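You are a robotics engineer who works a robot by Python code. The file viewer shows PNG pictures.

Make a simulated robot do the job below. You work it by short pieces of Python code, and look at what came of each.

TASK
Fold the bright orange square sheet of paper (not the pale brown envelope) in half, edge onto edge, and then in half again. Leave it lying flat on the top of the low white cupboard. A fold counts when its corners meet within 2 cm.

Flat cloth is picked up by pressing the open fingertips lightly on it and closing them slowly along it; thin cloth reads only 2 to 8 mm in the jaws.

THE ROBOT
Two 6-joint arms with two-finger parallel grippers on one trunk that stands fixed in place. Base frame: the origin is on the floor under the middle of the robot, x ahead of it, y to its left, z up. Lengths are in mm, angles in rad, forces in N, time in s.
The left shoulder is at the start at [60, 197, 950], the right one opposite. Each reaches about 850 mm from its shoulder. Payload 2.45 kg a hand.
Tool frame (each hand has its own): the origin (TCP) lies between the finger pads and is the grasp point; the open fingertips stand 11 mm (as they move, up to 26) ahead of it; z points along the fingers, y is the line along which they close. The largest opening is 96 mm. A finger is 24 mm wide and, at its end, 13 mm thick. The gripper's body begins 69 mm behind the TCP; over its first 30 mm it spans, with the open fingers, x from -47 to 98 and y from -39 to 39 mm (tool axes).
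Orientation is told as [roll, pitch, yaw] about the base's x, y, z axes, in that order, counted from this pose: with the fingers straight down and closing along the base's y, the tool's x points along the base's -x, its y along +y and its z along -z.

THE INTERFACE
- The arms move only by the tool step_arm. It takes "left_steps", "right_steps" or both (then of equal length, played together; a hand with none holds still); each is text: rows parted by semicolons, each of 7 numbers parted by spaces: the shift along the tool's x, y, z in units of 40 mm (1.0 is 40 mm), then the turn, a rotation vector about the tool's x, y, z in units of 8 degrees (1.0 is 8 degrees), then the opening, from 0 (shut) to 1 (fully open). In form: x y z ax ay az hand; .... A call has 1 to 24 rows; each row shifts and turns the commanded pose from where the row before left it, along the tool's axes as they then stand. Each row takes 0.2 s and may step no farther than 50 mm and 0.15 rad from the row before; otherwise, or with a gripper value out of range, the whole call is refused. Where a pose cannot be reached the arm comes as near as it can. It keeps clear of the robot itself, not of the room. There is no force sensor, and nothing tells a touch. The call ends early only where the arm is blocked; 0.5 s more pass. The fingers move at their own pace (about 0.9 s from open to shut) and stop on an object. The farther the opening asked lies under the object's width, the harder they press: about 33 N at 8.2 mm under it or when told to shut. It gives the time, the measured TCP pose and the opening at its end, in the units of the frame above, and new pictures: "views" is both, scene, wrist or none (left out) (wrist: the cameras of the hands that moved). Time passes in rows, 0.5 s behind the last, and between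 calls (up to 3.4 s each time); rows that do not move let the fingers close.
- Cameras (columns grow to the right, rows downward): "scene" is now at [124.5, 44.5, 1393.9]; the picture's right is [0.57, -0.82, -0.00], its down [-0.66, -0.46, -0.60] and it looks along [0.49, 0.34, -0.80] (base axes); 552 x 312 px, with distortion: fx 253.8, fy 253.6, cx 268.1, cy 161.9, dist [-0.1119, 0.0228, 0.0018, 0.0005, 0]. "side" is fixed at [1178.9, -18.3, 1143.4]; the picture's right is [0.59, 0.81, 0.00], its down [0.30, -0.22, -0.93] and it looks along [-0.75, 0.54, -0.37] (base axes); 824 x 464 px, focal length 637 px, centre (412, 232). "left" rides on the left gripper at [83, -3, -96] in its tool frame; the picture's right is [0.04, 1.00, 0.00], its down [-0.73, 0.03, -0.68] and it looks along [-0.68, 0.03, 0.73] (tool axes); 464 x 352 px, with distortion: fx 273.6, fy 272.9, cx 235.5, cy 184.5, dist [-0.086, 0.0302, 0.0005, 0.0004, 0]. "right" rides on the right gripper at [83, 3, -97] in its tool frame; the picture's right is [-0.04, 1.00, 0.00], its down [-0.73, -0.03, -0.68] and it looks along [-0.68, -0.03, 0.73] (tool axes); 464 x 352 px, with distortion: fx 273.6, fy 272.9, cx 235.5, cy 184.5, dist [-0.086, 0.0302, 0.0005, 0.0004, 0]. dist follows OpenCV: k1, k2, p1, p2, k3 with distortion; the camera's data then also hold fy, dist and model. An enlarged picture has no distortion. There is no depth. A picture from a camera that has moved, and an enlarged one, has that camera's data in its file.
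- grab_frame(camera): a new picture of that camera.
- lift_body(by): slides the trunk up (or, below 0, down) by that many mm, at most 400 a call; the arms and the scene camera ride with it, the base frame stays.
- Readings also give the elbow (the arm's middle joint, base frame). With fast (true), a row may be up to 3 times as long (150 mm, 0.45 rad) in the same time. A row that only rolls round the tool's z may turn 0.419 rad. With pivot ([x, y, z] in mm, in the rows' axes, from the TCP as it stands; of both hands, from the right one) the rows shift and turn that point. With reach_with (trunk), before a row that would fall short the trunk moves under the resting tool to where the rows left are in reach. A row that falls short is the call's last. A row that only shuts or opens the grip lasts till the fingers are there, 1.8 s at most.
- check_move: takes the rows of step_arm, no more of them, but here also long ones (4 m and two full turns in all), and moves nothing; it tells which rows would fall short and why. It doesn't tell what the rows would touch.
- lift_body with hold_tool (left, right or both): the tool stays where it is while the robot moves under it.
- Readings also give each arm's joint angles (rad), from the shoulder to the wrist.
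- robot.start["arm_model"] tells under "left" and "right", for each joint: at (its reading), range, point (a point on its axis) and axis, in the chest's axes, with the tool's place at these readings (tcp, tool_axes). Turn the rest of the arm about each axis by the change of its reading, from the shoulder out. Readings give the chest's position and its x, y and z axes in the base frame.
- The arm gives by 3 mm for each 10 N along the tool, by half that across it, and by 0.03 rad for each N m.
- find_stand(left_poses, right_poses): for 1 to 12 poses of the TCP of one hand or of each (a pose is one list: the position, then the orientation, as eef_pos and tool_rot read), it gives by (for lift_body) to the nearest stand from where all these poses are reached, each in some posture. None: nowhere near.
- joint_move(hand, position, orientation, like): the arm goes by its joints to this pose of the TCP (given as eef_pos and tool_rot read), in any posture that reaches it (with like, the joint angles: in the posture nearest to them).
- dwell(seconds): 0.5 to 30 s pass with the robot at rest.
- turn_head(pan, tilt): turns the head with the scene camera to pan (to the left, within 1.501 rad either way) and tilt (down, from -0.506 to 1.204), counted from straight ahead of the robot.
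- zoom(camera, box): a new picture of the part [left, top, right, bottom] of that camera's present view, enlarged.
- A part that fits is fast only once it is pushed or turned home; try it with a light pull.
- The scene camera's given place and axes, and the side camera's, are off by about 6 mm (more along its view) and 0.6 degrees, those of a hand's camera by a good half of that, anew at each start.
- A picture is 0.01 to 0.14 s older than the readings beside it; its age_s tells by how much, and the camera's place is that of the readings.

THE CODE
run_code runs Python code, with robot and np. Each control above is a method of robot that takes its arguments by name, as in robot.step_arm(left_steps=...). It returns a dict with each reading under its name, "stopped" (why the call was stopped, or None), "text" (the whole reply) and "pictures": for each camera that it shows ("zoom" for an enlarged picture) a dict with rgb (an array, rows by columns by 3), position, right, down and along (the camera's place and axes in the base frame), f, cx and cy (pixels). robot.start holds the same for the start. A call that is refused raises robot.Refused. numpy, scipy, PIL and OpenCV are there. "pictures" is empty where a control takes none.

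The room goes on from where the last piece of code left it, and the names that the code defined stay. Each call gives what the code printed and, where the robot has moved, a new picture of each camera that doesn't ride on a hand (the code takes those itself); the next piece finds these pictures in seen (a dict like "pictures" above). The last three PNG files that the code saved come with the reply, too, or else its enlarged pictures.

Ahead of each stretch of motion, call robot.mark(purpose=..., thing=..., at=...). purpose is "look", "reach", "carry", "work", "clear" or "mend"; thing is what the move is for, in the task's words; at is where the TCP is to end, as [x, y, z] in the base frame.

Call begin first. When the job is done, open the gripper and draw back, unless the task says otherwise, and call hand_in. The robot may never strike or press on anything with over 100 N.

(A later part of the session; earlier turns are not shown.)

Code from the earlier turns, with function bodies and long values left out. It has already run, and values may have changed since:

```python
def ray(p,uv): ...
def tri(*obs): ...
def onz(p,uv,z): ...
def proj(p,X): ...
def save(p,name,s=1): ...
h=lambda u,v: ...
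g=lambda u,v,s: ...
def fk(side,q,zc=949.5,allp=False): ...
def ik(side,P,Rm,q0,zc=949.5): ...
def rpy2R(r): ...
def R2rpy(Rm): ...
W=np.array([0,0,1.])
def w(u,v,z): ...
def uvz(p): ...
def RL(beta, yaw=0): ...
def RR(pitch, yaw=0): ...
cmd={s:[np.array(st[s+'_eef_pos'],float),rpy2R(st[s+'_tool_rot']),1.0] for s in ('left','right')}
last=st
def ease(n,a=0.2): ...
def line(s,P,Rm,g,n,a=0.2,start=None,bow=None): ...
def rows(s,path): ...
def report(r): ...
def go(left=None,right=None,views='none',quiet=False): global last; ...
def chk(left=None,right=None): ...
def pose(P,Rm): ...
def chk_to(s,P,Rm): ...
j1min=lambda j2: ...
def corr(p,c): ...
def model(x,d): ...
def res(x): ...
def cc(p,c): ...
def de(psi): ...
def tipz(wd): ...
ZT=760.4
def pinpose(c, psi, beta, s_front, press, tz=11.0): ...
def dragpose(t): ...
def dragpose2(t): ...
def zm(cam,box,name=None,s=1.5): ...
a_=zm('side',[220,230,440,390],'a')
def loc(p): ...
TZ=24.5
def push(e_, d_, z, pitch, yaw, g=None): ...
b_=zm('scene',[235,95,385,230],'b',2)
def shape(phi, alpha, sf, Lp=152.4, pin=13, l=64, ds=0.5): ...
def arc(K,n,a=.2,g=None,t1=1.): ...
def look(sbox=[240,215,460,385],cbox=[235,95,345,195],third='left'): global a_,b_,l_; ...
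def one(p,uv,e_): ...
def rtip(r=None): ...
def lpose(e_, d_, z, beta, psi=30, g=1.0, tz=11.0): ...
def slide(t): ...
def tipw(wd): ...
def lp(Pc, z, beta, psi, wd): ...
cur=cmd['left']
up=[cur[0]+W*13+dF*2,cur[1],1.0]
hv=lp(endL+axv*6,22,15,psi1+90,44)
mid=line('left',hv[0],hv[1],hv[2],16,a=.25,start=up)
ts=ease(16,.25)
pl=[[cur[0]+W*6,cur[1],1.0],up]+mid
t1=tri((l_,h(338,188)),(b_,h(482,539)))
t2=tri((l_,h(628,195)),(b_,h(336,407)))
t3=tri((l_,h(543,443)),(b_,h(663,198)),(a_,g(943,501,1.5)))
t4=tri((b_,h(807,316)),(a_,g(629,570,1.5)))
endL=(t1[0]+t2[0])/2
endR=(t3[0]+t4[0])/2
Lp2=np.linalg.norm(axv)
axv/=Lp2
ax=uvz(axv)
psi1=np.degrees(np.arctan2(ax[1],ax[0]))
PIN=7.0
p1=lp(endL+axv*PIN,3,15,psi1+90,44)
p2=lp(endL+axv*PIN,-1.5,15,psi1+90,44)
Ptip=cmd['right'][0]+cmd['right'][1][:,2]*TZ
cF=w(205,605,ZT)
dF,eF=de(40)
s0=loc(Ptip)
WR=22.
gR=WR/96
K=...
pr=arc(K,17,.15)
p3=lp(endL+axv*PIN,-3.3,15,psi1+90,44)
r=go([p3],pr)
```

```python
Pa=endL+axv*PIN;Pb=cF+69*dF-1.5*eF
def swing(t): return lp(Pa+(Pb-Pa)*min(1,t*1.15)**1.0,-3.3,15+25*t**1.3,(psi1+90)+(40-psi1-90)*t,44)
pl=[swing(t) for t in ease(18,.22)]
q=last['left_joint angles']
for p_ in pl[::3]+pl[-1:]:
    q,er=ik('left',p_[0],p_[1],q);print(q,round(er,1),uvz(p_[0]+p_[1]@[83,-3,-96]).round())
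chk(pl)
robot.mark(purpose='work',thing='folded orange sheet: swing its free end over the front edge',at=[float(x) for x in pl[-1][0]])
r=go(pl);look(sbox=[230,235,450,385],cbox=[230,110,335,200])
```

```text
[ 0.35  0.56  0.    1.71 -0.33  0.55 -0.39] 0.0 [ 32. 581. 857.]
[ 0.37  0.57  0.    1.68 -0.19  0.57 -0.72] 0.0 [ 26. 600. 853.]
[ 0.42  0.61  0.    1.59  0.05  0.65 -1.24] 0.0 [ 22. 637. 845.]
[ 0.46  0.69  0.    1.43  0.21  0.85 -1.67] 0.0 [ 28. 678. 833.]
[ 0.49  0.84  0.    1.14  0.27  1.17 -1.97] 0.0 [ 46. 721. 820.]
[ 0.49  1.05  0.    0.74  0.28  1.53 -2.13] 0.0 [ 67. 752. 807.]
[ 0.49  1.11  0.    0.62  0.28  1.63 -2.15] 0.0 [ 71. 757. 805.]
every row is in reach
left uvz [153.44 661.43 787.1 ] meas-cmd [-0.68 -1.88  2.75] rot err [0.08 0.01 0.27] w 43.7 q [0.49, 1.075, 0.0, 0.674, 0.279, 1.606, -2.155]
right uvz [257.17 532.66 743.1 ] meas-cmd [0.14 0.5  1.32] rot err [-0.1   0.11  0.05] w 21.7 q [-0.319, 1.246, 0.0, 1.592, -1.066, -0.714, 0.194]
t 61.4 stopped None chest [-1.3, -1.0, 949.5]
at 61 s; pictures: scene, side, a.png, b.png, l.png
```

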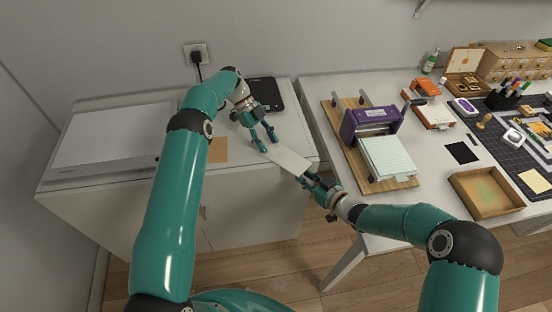

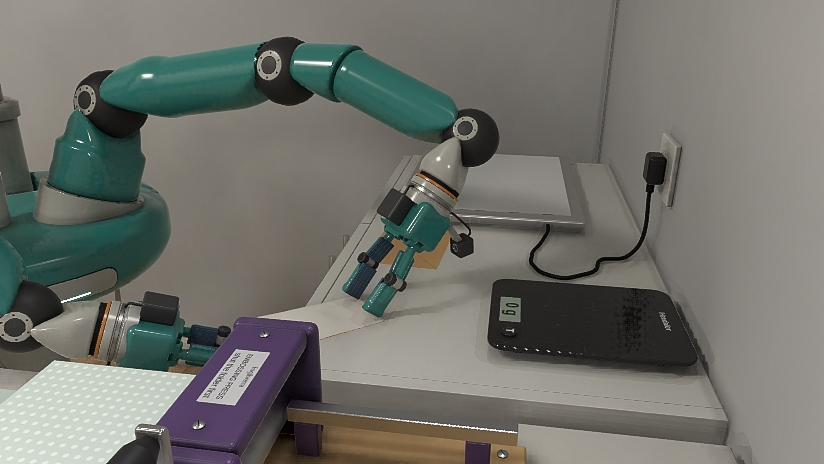

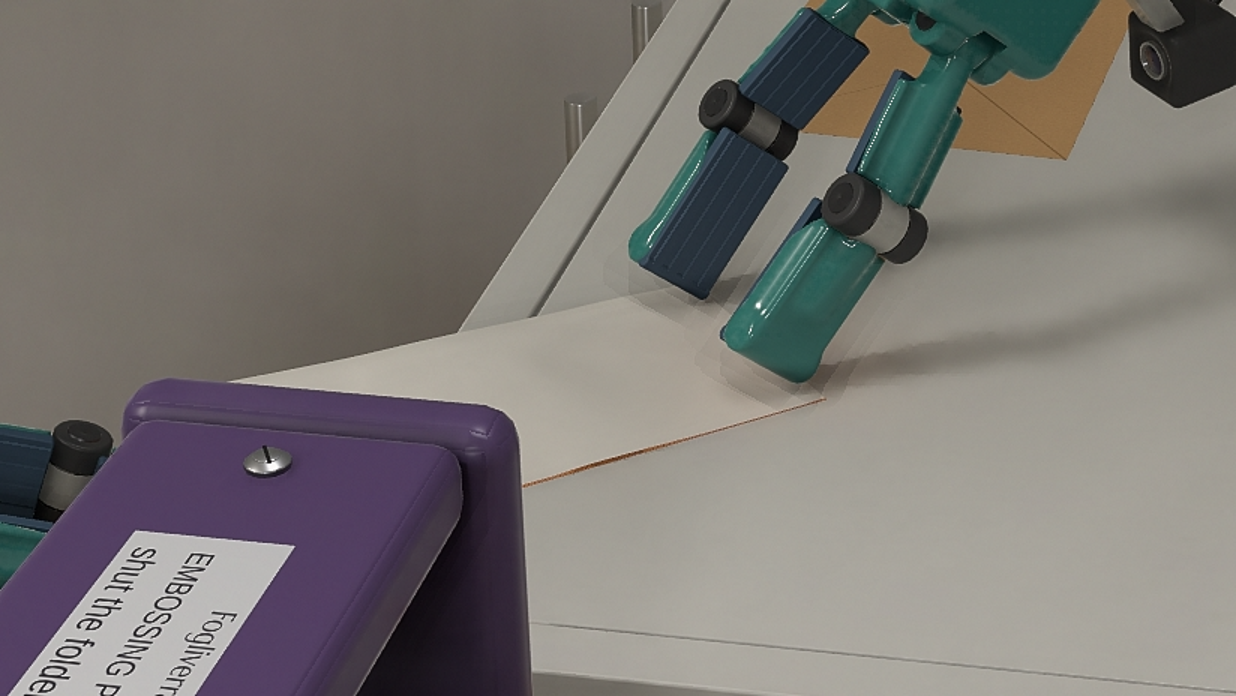

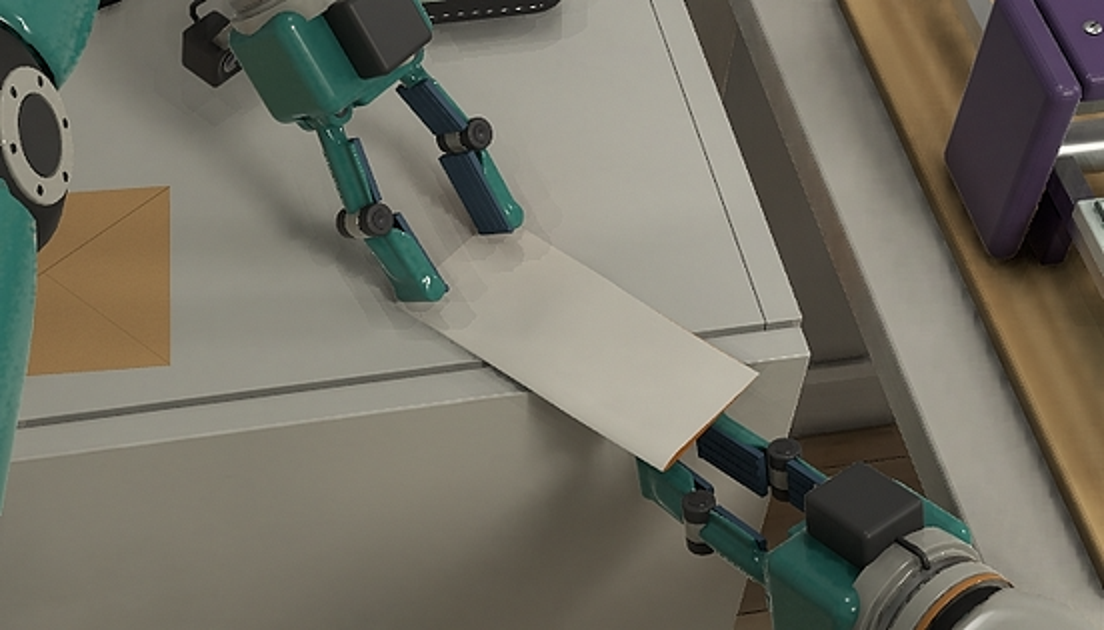

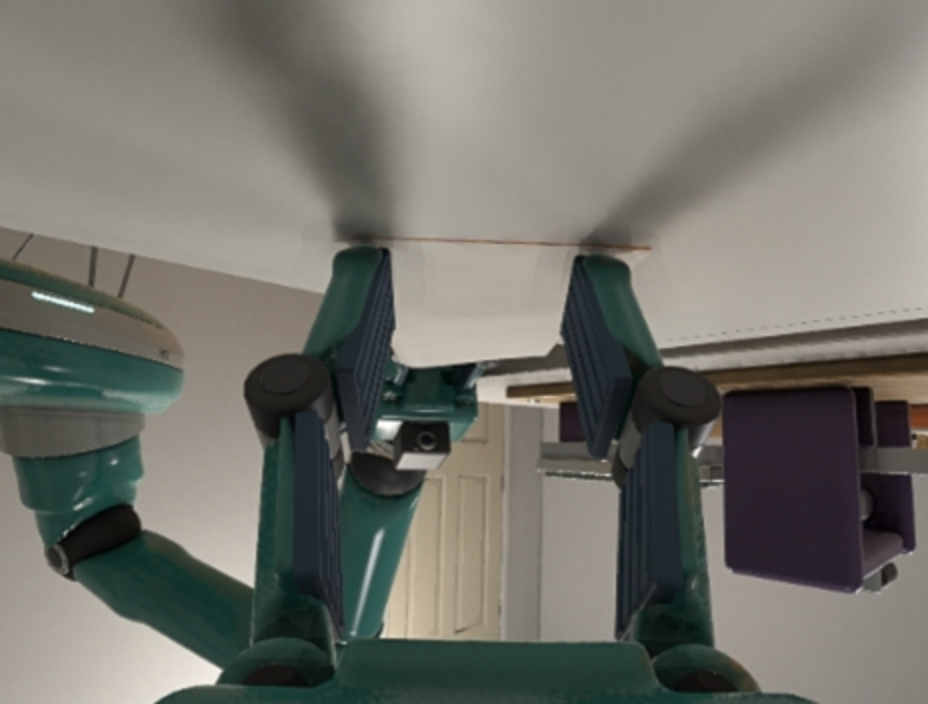

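```python
r_=cc(robot.grab_frame(camera='right')['pictures']['right'],'right');save(r_,'r.png',2)
print('back R',loc(tri((a_,g(826,399,1.5)),(l_,h(653,247)))[0]),'back L',loc(onz(l_,h(335,237),ZT+1.5)))
for z in (0,5,10): print(z,loc(onz(b_,h(664,471),ZT+z)),loc(onz(b_,h(760,373),ZT+z)))
t_=tri((b_,h(664,471)),(l_,h(400,360)));print(loc(t_[0]),t_[1]);t_=tri((b_,h(760,373)),(l_,h(546,355)));print(loc(t_[0]),t_[1])
print(rtip())
```

```text
back R [38.1 72.5  0.8] back L [-35.9  75.8   1.5]
0 [-34.  -77.6   0. ] [ 37.7 -79.4   0. ]
5 [-37.  -79.2   5. ] [ 34.1 -81.    5. ]
10 [-40.1 -80.8  10. ] [ 30.4 -82.5  10. ]
[-37.  -79.6   6.2] [0.7, 0.7]
[ 37.5 -79.7   1.4] [0.7, 0.7]
(array([ -0.6, -66.7, -25.7]), array([ -1.8, -71.3, -35.7]))
at 61 s; pictures: r.png
```

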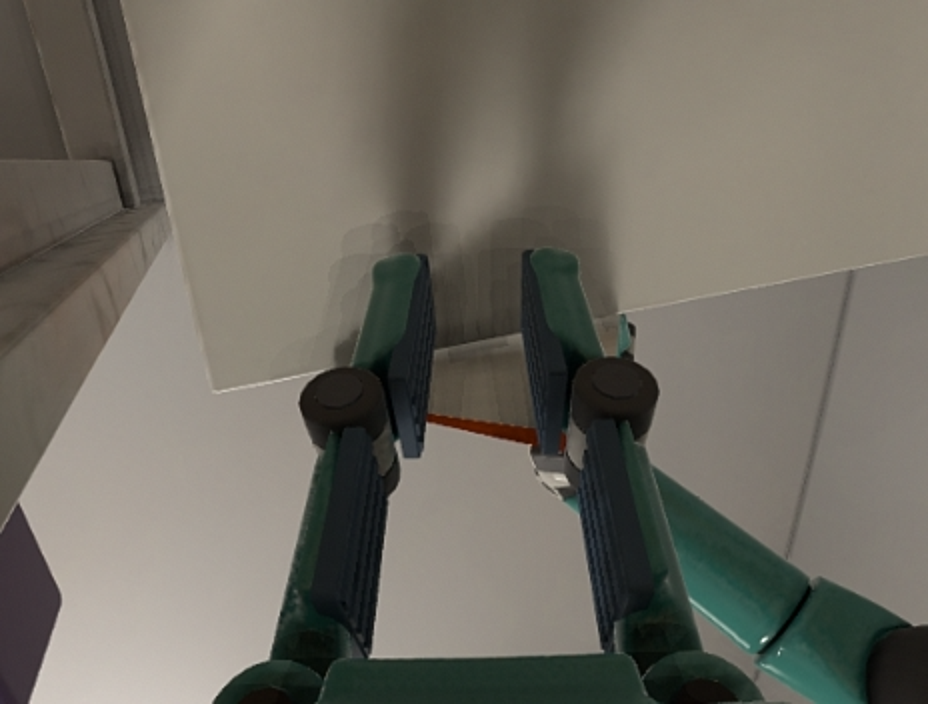

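```python
K1=[(-1,-67,-27,20,25),(0,-66,-12,20,30),(0.5,-65,5,19,36),(0.5,-61,20,18,40),(0.5,-55,32,17,40)]
pr=arc(K1,9,.25)
for p_ in pr: print(uvz(p_[0]+p_[1]@[83,3,-97]).round(),uvz(p_[0]-p_[1][:,2]*150).round(),uvz(p_[0]-p_[1][:,2]*222).round())
chk(right=pr)
```

```text
[306. 423. 699.] [318. 405. 795.] [348. 344. 820.]
[311. 426. 705.] [323. 409. 801.] [355. 349. 826.]
[318. 430. 714.] [331. 414. 810.] [366. 355. 835.]
[324. 436. 722.] [339. 419. 817.] [377. 362. 841.]
[330. 441. 729.] [346. 424. 825.] [387. 369. 848.]
[333. 447. 736.] [351. 430. 832.] [395. 377. 854.]
[332. 450. 743.] [350. 433. 838.] [394. 380. 860.]
[329. 453. 747.] [349. 435. 842.] [393. 382. 863.]
[329. 454. 749.] [348. 435. 843.] [392. 383. 864.]
every row is in reach
at 61 s; pictures: scene, side
```

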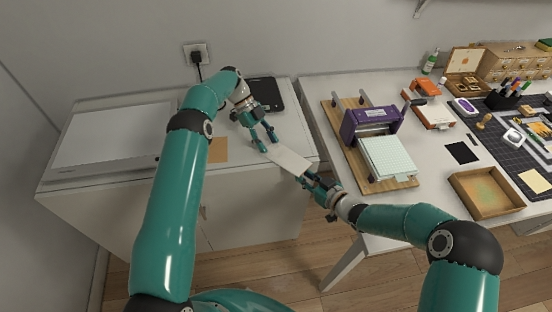

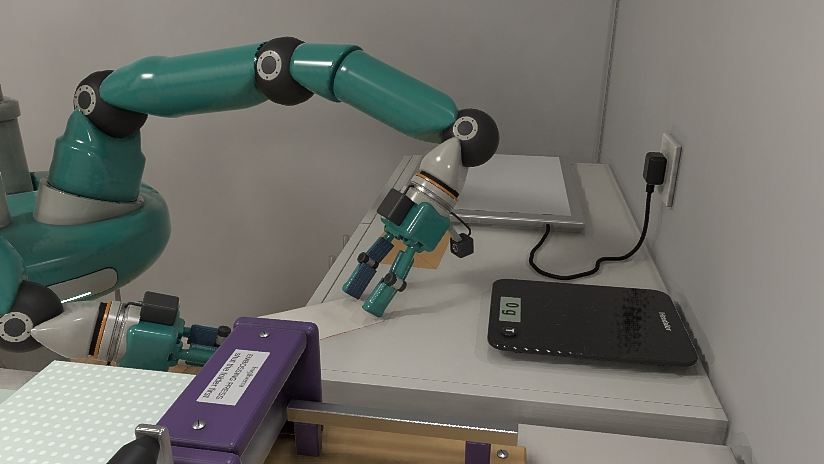

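```python
K1=[(-1,-67,-27,20,25),(0,-66.5,-12,20,26),(0.5,-65,5,20,28),(0.5,-61,20,19.5,30.5),(0.5,-55,32,19,33.5)]
pr=arc(K1,8,.25)
print([uvz(p_[0]+p_[1]@[83,3,-97]).round() for p_ in pr])
robot.mark(purpose='work',thing='orange sheet of paper: second fold',at=[float(x) for x in push(0,25,20,13,40)[0]])
r=go(right=pr);look(sbox=[230,235,450,385],cbox=[230,110,335,200])
```

```text
[array([305., 423., 699.]), array([307., 424., 707.]), array([309., 426., 717.]), array([311., 428., 727.]), array([313., 431., 737.]), array([315., 436., 745.]), array([316., 441., 752.]), array([317., 443., 753.])]
left uvz [153.37 661.5  787.1 ] meas-cmd [-0.75 -1.81  2.75] rot err [-0.03 -0.14  0.25] w 43.7 q [0.49, 1.077, 0.0, 0.67, 0.279, 1.609, -2.155]
right uvz [252.79 542.42 804.3 ] meas-cmd [-0.73 -1.45  3.92] rot err [-0.29 -0.1  -0.19] w 21.7 q [-0.337, 1.166, 0.0, 1.484, -1.449, -0.714, 0.56]
t 63.5 stopped None chest [-1.2, -0.9, 949.5]
at 63 s; pictures: scene, side, a.png, b.png, l.png
```

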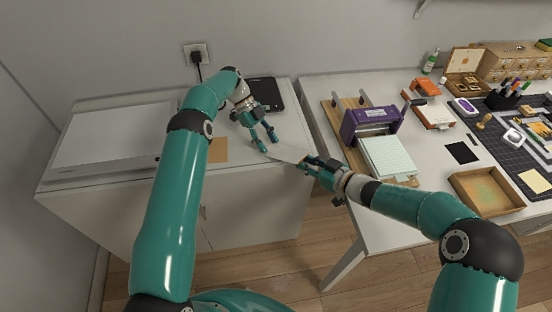

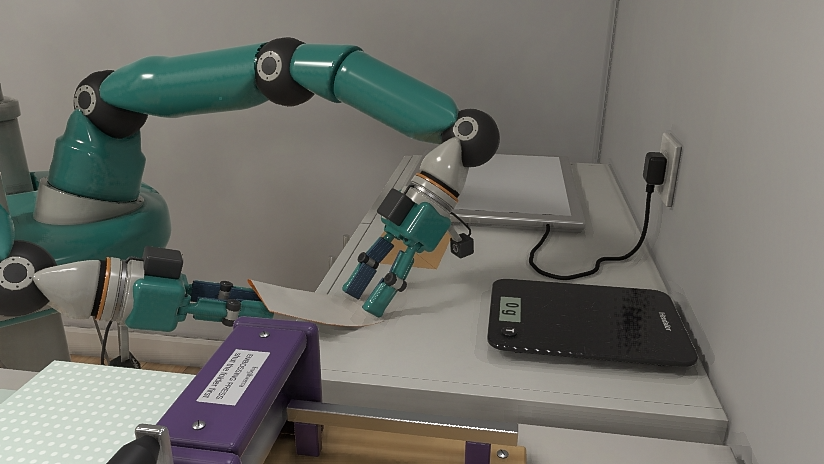

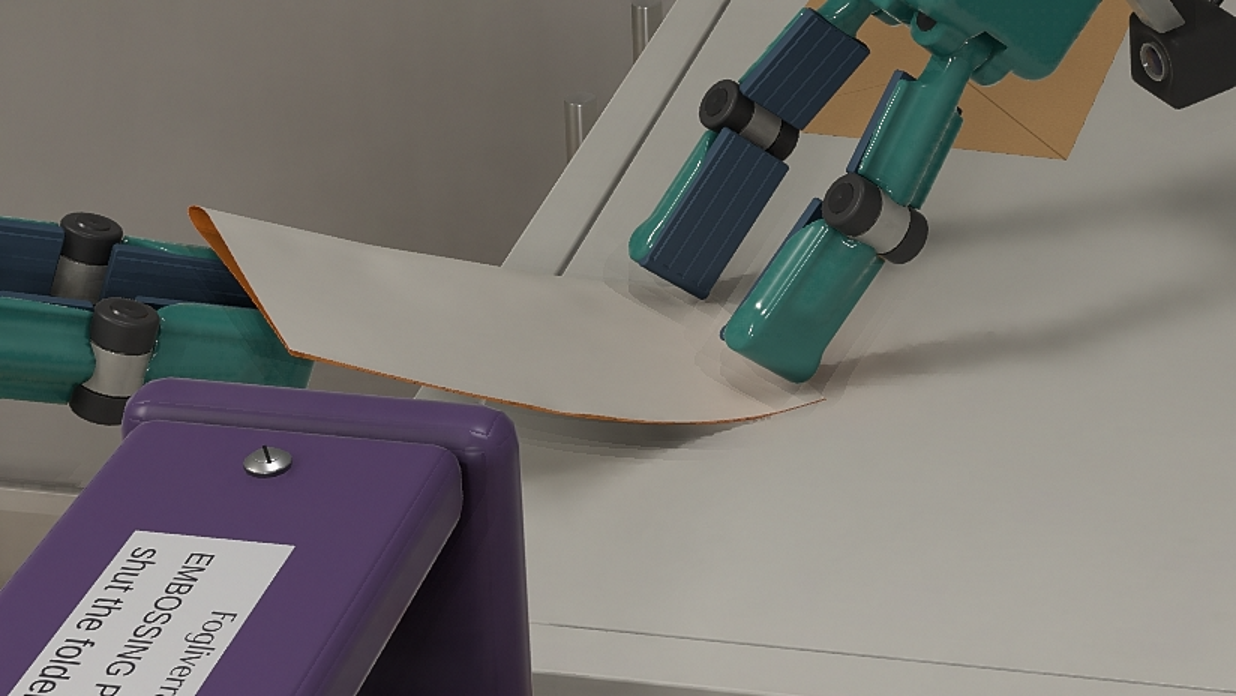

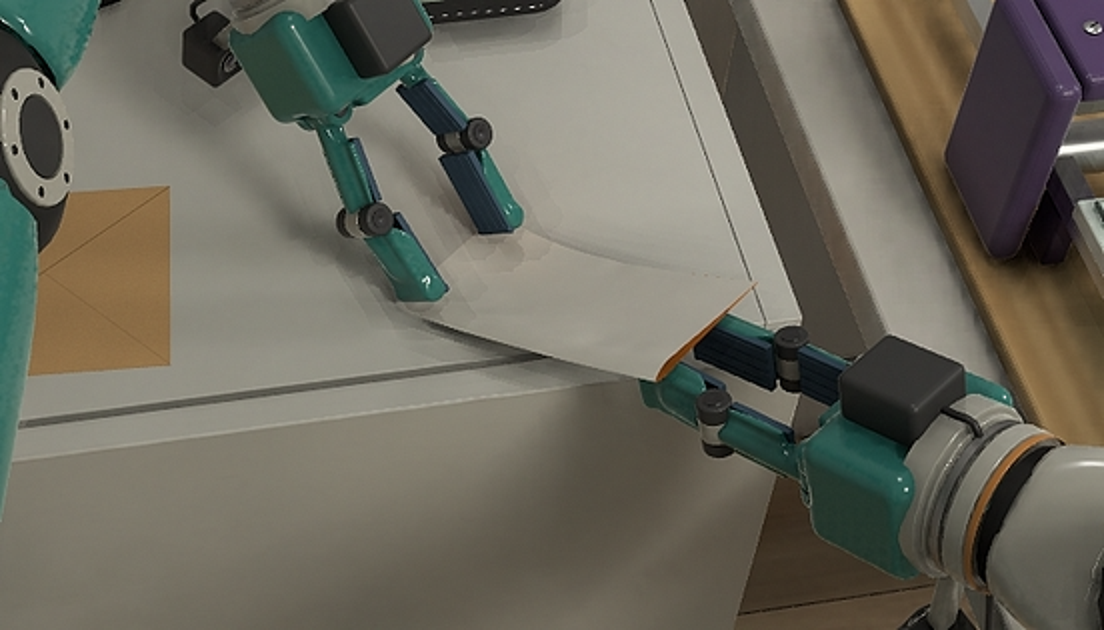

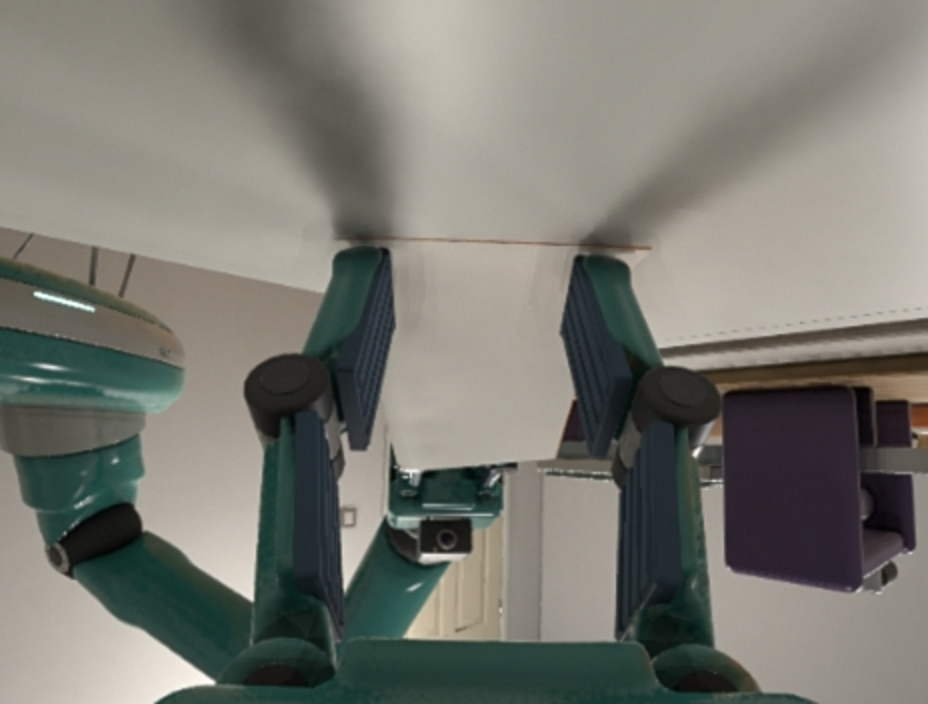

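```python
K=[(0.5,-55,32,19,33.5),(0.5,-46,42,18,37),(0.5,-34,51,17,40),(0.5,-20,55,16,40)]
r=go(right=arc(K,7,.3));look(sbox=[240,225,440,375],cbox=[235,110,325,185]);print(rtip())
```

```text
left uvz [153.37 661.5  787.1 ] meas-cmd [-0.75 -1.81  2.75] rot err [-0.03 -0.14  0.25] w 43.7 q [0.49, 1.077, 0.0, 0.67, 0.279, 1.609, -2.155]
right uvz [231.29 571.27 823.  ] meas-cmd [-2.08 -0.69  0.85] rot err [0.17 0.02 0.1 ] w 21.7 q [-0.37, 1.246, 0.0, 1.269, -1.634, -0.808, 0.77]
t 65.4 stopped None chest [-1.1, -0.9, 949.5]
(array([ -1.6, -19.2,  55.9]), array([ -1.5, -23.1,  45.6]))
at 65 s; pictures: scene, side, a.png, b.png, l.png
```

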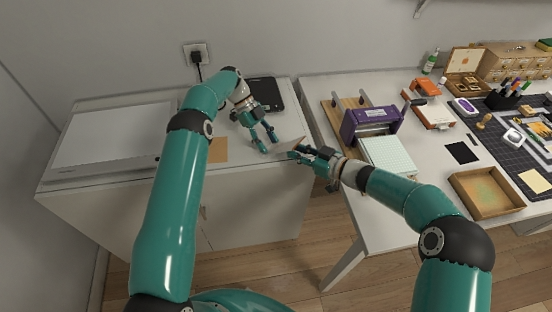

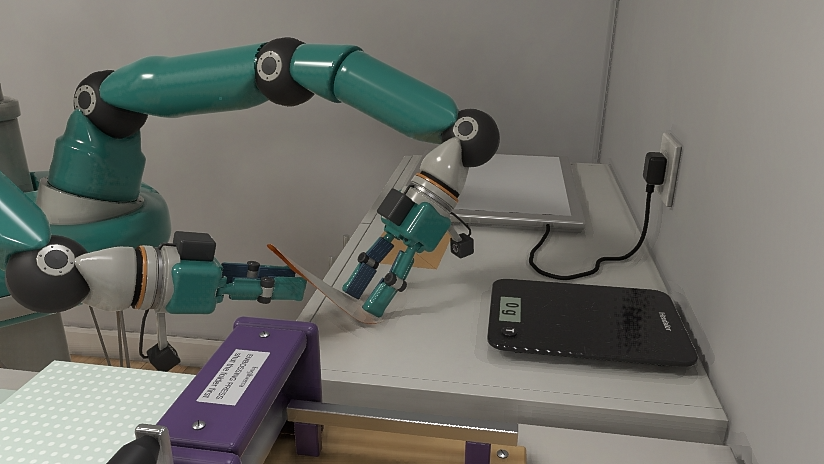

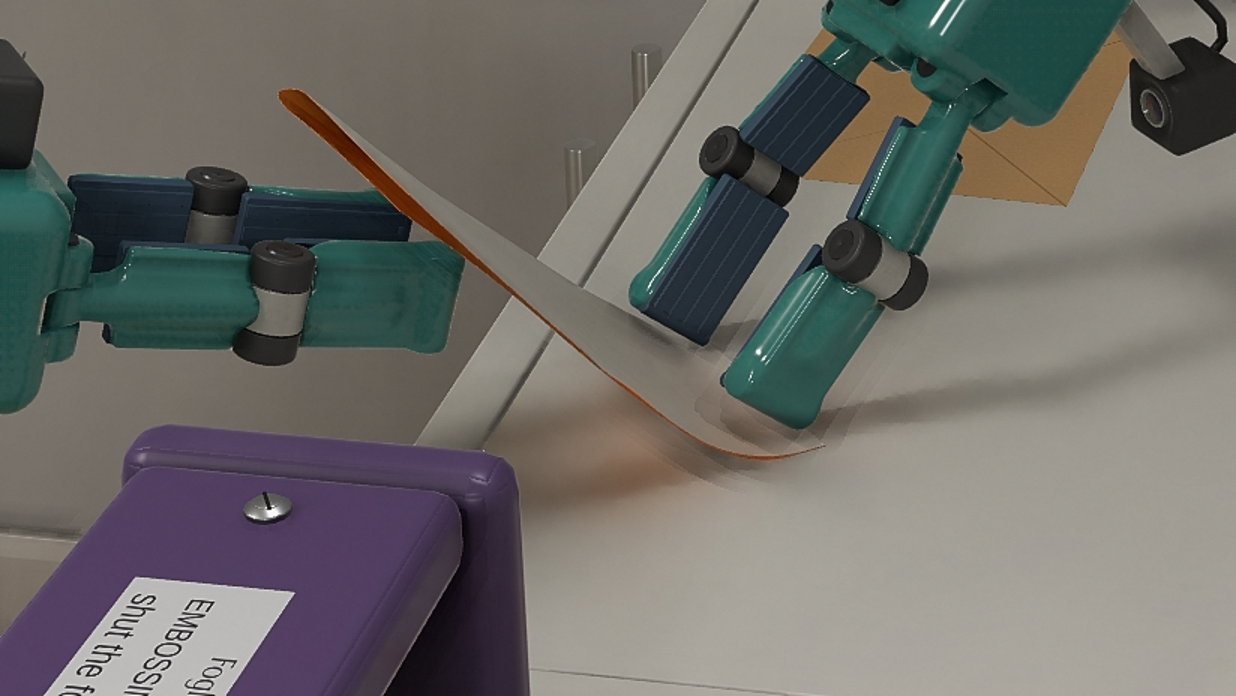

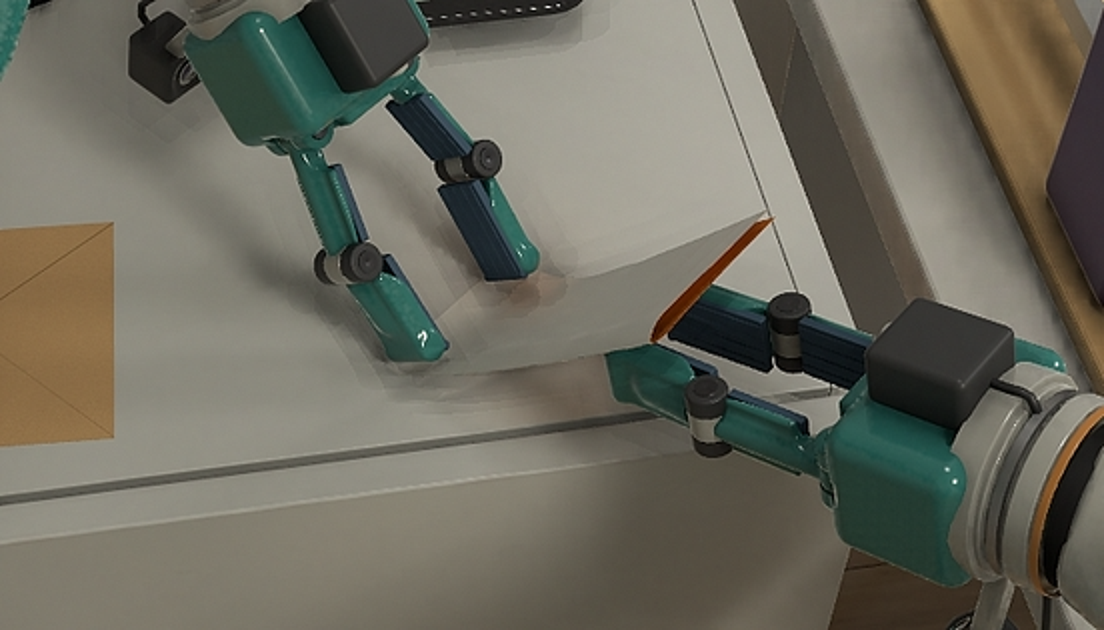

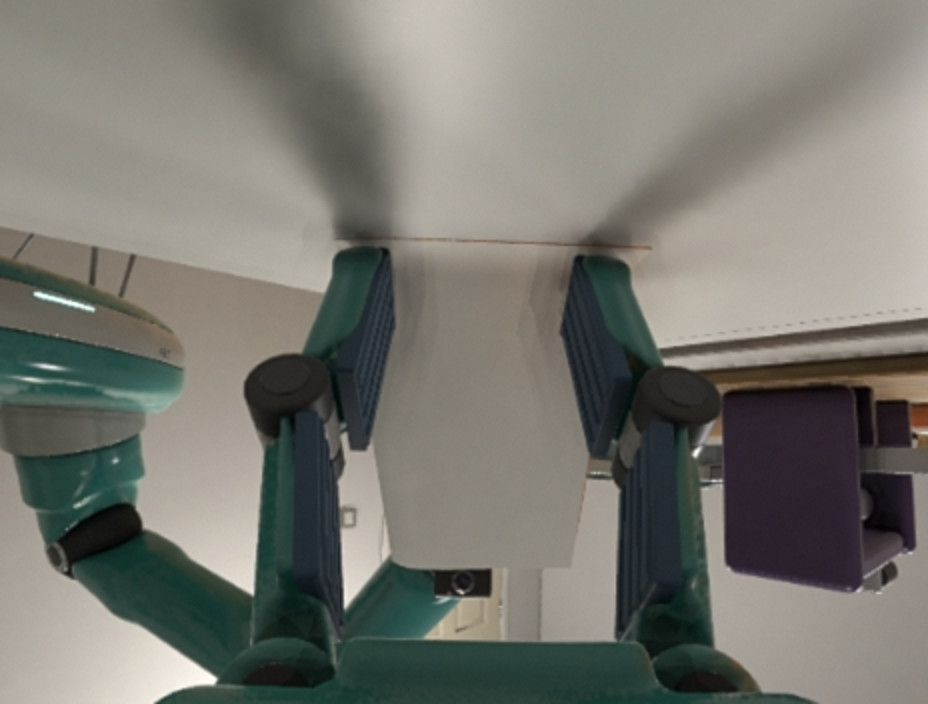

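```python
ts=ease(8,.3)
pl=[lp(Pb+dF*25*t+eF*2*t,-3.3,40-11*t,40,44) for t in ts]
pr=[push(0.5+2*t,-20-17*t+4*np.sin(np.pi*t)*0,55-44*t,16-4*t,40-2*t) for t in ts]
print([uvz(p_[0]+p_[1]@[83,3,-97]).round() for p_ in pr[::2]])
chk(pl,pr)
robot.mark(purpose='mend',thing='folded orange sheet: lay it down again to bend it at its middle',at=[float(x) for x in pr[-1][0]])
r=go(pl,pr);look(sbox=[255,235,455,385],cbox=[235,110,325,185]);print(rtip())
```

```text
[array([306., 481., 767.]), array([308., 477., 752.]), array([310., 473., 733.]), array([312., 470., 717.])]
every row is in reach
left uvz [142.62 679.03 788.  ] meas-cmd [-0.09 -0.97  2.5 ] rot err [-0.41 -0.48  0.4 ] w 43.7 q [0.459, 1.018, 0.0, 0.731, 0.131, 1.501, -2.121]
right uvz [244.16 557.55 778.5 ] meas-cmd [-1.29 -1.83  2.01] rot err [-0.14 -0.13 -0.15] w 21.7 q [-0.304, 1.328, 0.0, 1.304, -1.494, -0.873, 0.564]
t 67.5 stopped None chest [-1.2, -1.0, 949.5]
(array([  0.4, -37.6,  12.9]), array([  0.3, -40.9,   2.4]))
at 67 s; pictures: scene, side, a.png, b.png, l.png
```

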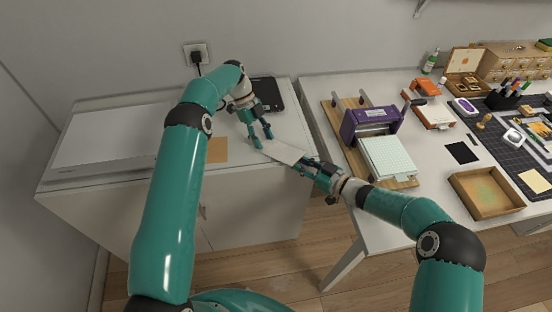

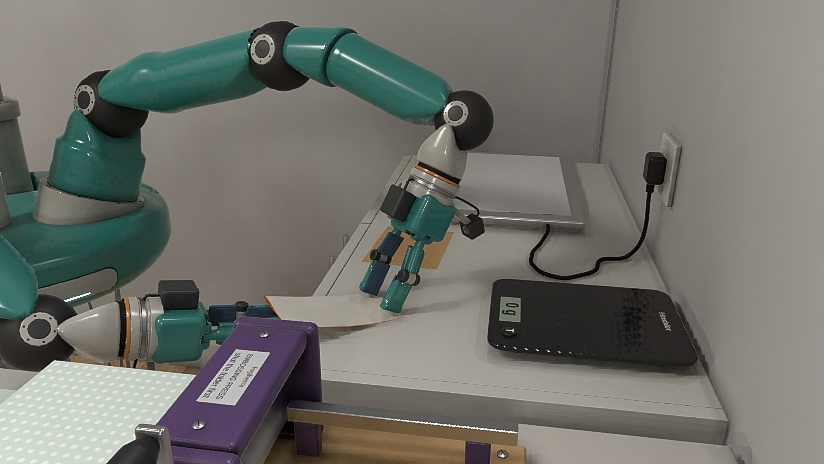

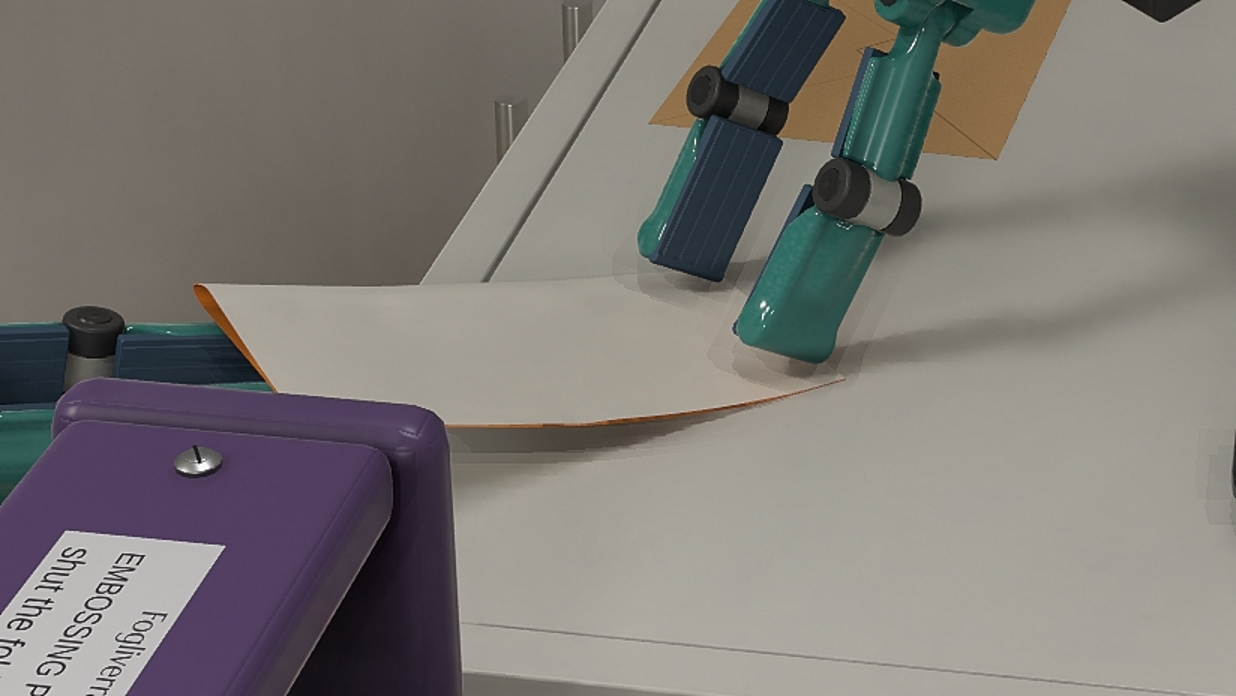

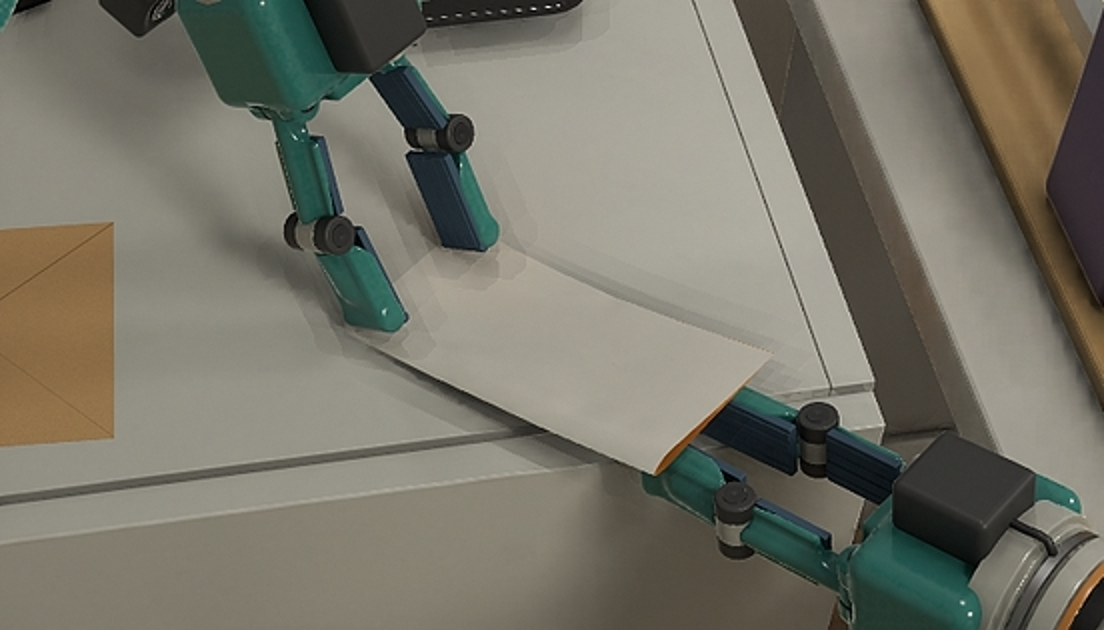

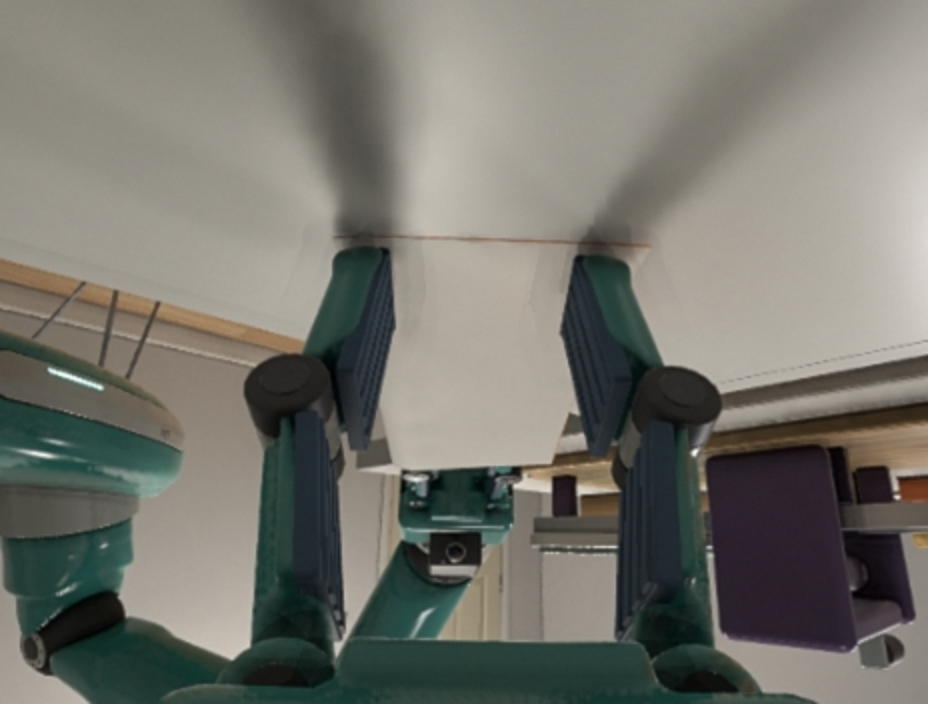

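```python
WL=26.;tzL=11+tipw(WL)-tipw(95.9)
cur=cmd['left'];up=[cur[0]+W*8,cur[1],cur[2]]
hv=lpose(2,35,24,3,40,g=WL/96,tz=tzL)
pl=[up]+line('left',hv[0],hv[1],hv[2],9,a=.3,start=up,bow=W*8)
chk(pl)
robot.mark(purpose='reach',thing='fold line of the folded orange sheet',at=[float(x) for x in lpose(2,35,0,3,40,g=WL/96,tz=tzL)[0]])
r=go(pl);look(sbox=[255,235,455,385],cbox=[235,110,325,185])
```

```text
every row is in reach
left uvz [183.49 631.38 813.9 ] meas-cmd [ 0.4  -2.84  1.09] rot err [ 0.01 -0.07  0.01] w 26.3 q [0.18, 0.75, 0.0, 1.279, -0.332, 1.087, -1.684]
right uvz [244.23 557.62 778.1 ] meas-cmd [-1.22 -1.75  1.61] rot err [-0.23 -0.2  -0.15] w 21.7 q [-0.302, 1.326, 0.0, 1.304, -1.496, -0.873, 0.564]
t 70.1 stopped None chest [-0.9, -0.8, 949.5]
at 70 s; pictures: scene, side, a.png, b.png, l.png
```

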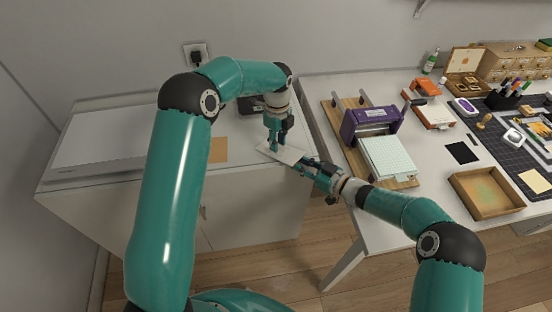

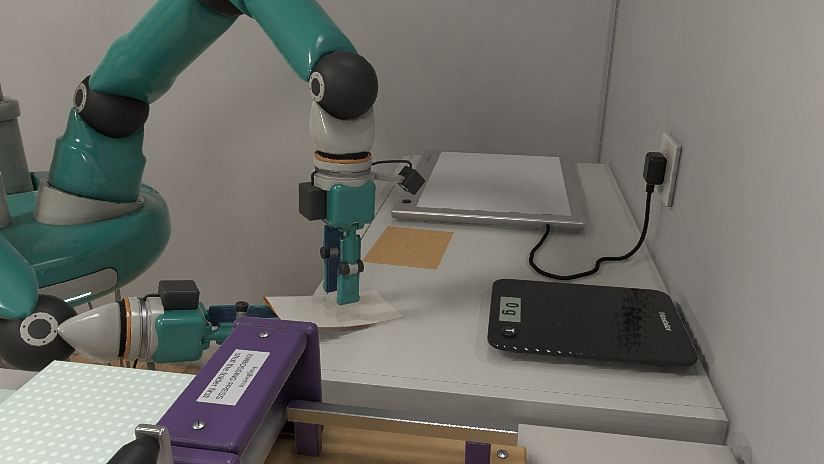

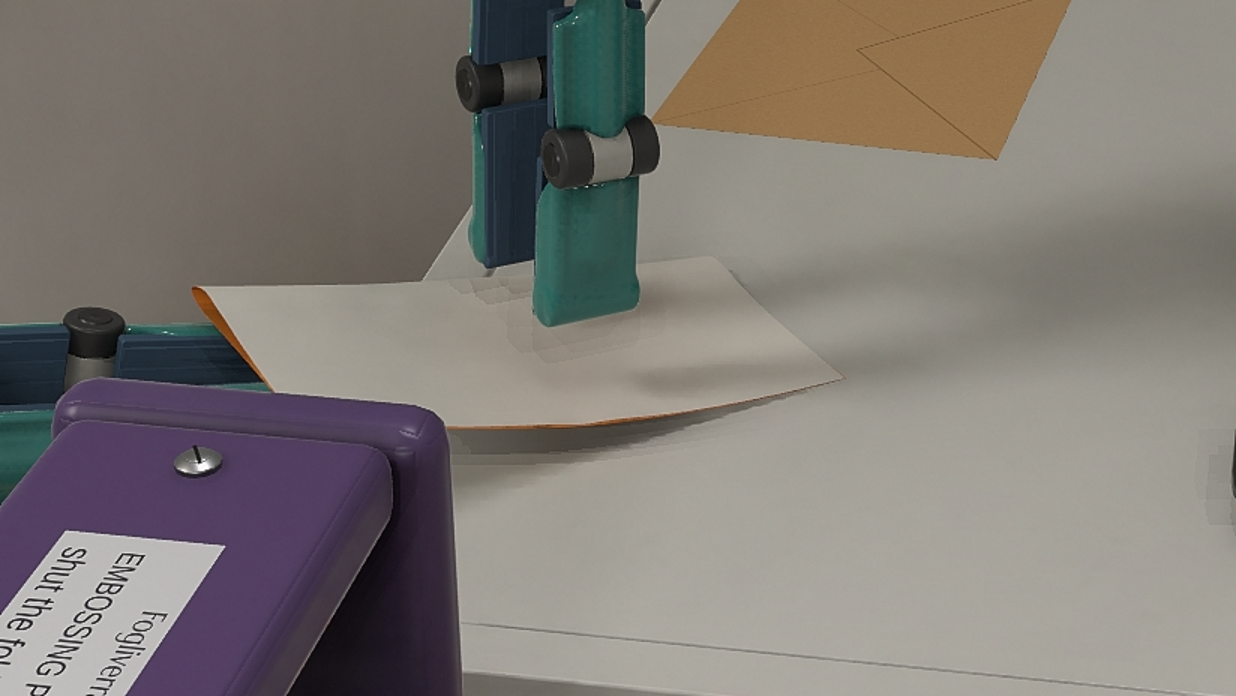

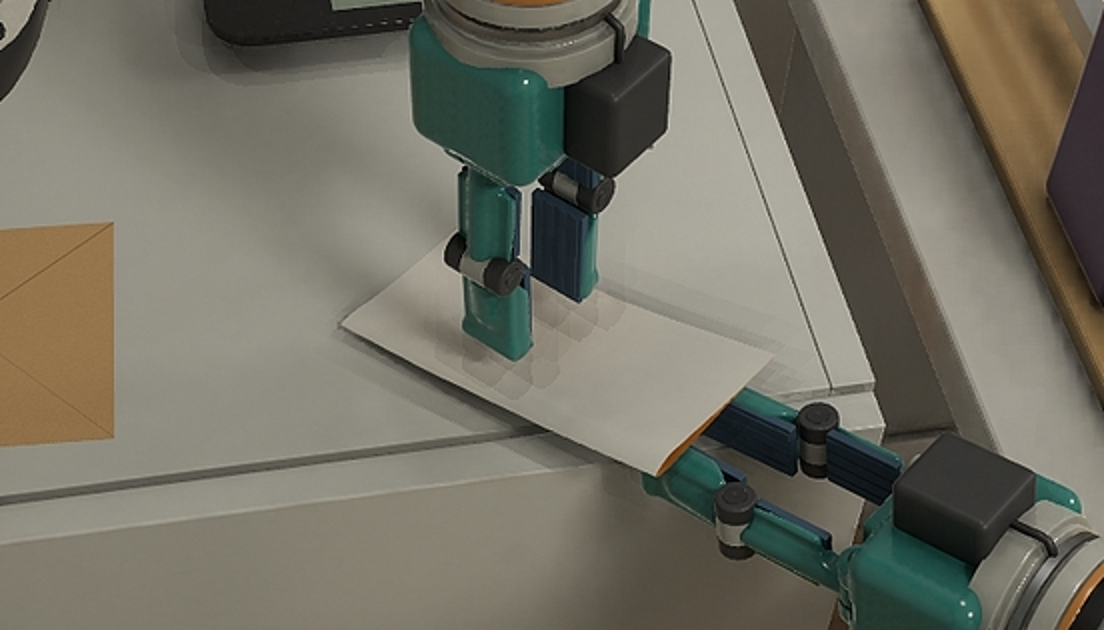

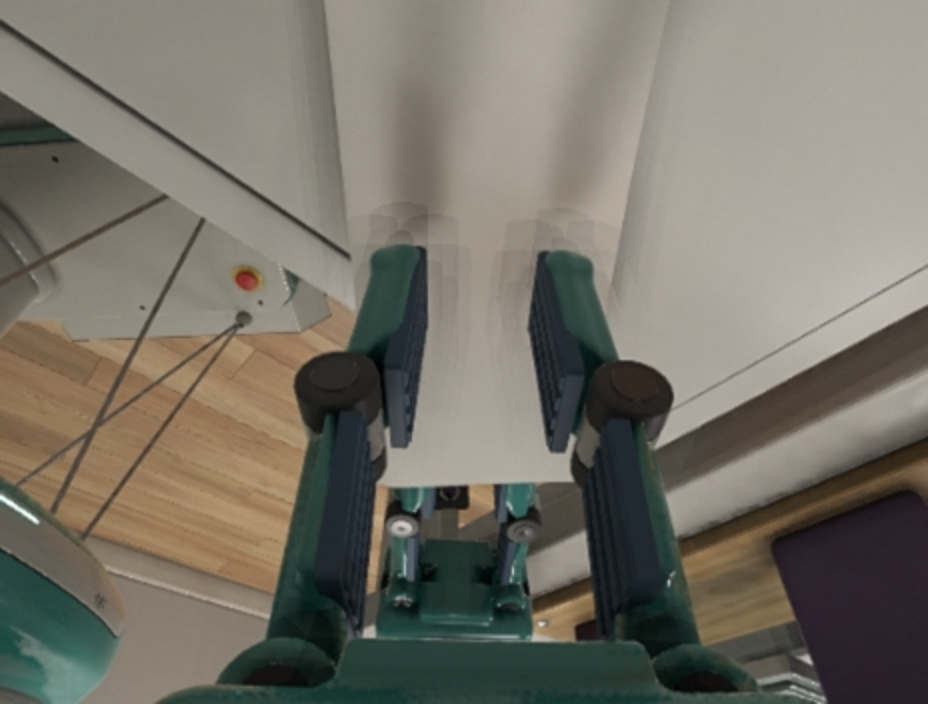

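```python
BLc=tri((a_,g(712,256,1.5)),(b_,h(341,324)));FLc=tri((a_,g(197,285,1.5)),(b_,h(655,474)))
print('BL',loc(BLc[0]),BLc[1],'FL',loc(FLc[0]),FLc[1],'BR',loc(onz(a_,g(845,378,1.5),ZT+1.2)),'FR',[loc(onz(b_,h(774,354),ZT+z)) for z in (24,27)])
def ltip(r=None,k=(0,0,None)):
    r=r or last;P,Rm=np.array(r['left_eef_pos']),rpy2R(r['left_tool_rot']);tz=11+tipw(r['left_gripper_width'])-tipw(95.9)
    return [loc(P+Rm@[x,0,tz]) for x in (-12,0,12)]
print(ltip())
print('finger front edge by side cam',one(a_,g(537,318,1.5),2+19.5+6),one(a_,g(639,300,1.5),2+19.5+6))
dn=lpose(2,36,-3.5,3,40,g=WL/96,tz=tzL)
pl=line('left',dn[0],dn[1],dn[2],5,a=.3)
for dd in (14,17,19,21):
    e=push(2,dd,13,6,40,g=WL/96);pr=[cmd['right']]*5+line('right',e[0],e[1],e[2],8);chk(pl+[pl[-1]]*8,pr)
print(uvz(e[0]+e[1]@[27,-39,-69]),uvz(e[0]+e[1]@[27,39,-69]),uvz(e[0]+e[1]@[83,3,-97]))
```

```text
BL [-36.7  98.    3.4] [0.3, 0.3] FL [-34.8 -50.2  33.5] [0.7, 0.7] BR [39.1 97.5  1.2] FR [array([ 44.8, -47.9,  24. ]), array([ 42.5, -49. ,  27. ])]
[array([ 0.5, 20.6, 26.2]), array([ 0.5, 32.5, 25.6]), array([ 0.5, 44.5, 25. ])]
finger front edge by side cam [27.5 16.1 35.3] [27.5 44.1 32.9]
every row is in reach
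every row is in reach
every row is in reach
every row is in reach
[284.49 574.05 756.32] [224.74 523.91 756.32] [273.98 521.23 703.55]
at 70 s; pictures: scene, side
```

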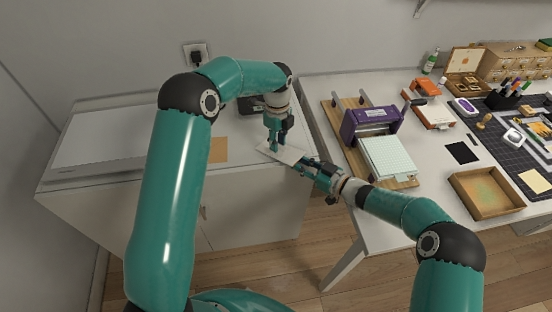

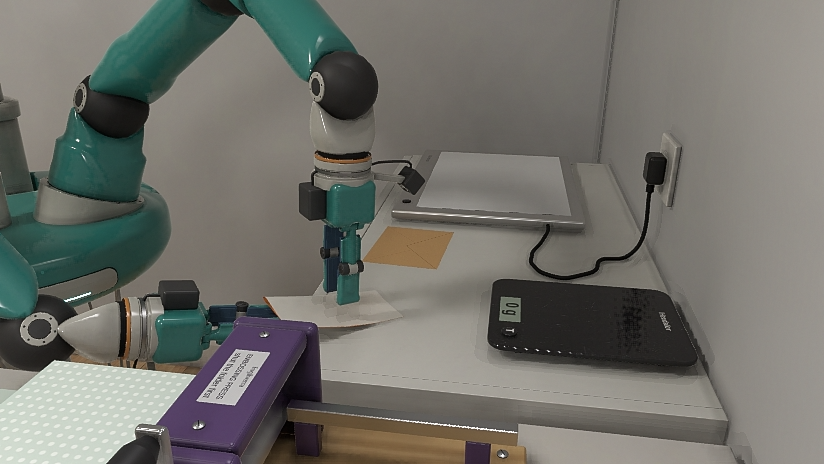

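```python
d0=lpose(2.5,37.5,12,4,40,g=WL/96,tz=tzL);dn=lpose(2.5,37.5,-4,4,40,g=WL/96,tz=tzL)
pl=line('left',d0[0],d0[1],d0[2],2,a=.3)+line('left',dn[0],dn[1],dn[2],4,a=.3,start=d0)
K=[(2.5,-37,11,12,38),(2.5,-22,17,11,39.5),(2.5,-3,16,9.5,40),(2.5,14,13,8.5,40)]
pr=[cmd['right']]*6+arc(K,10,.3,g=WL/96)
robot.mark(purpose='work',thing='orange sheet of paper: bend it at the second fold line',at=[float(x) for x in push(2.5,20,12,8,40)[0]])
r=go(pl,pr);look(sbox=[280,245,420,355],cbox=[245,120,315,175]);print(rtip(),ltip())
```

```text
left uvz [182.43 635.12 788.  ] meas-cmd [ 0.88 -1.7   3.05] rot err [ 0.01 -0.21 -0.04] w 26.3 q [0.209, 0.787, 0.0, 1.288, -0.318, 1.031, -1.709]
right uvz [213.55 596.94 778.2 ] meas-cmd [ 0.05 -1.83  1.18] rot err [0.12 0.   0.26] w 26.0 q [-0.365, 1.471, 0.0, 1.065, -1.51, -0.913, 0.67]
t 73.7 stopped None chest [-1.1, -0.9, 949.5]
(array([ 1.3, 12.6, 14.2]), array([ 1.3, 10. ,  3.5])) [array([ 2.1, 23.6,  0.6]), array([ 2.2, 35.6, -0.3]), array([ 2.2, 47.5, -1.1])]
at 74 s; pictures: scene, side, a.png, b.png, l.png
```

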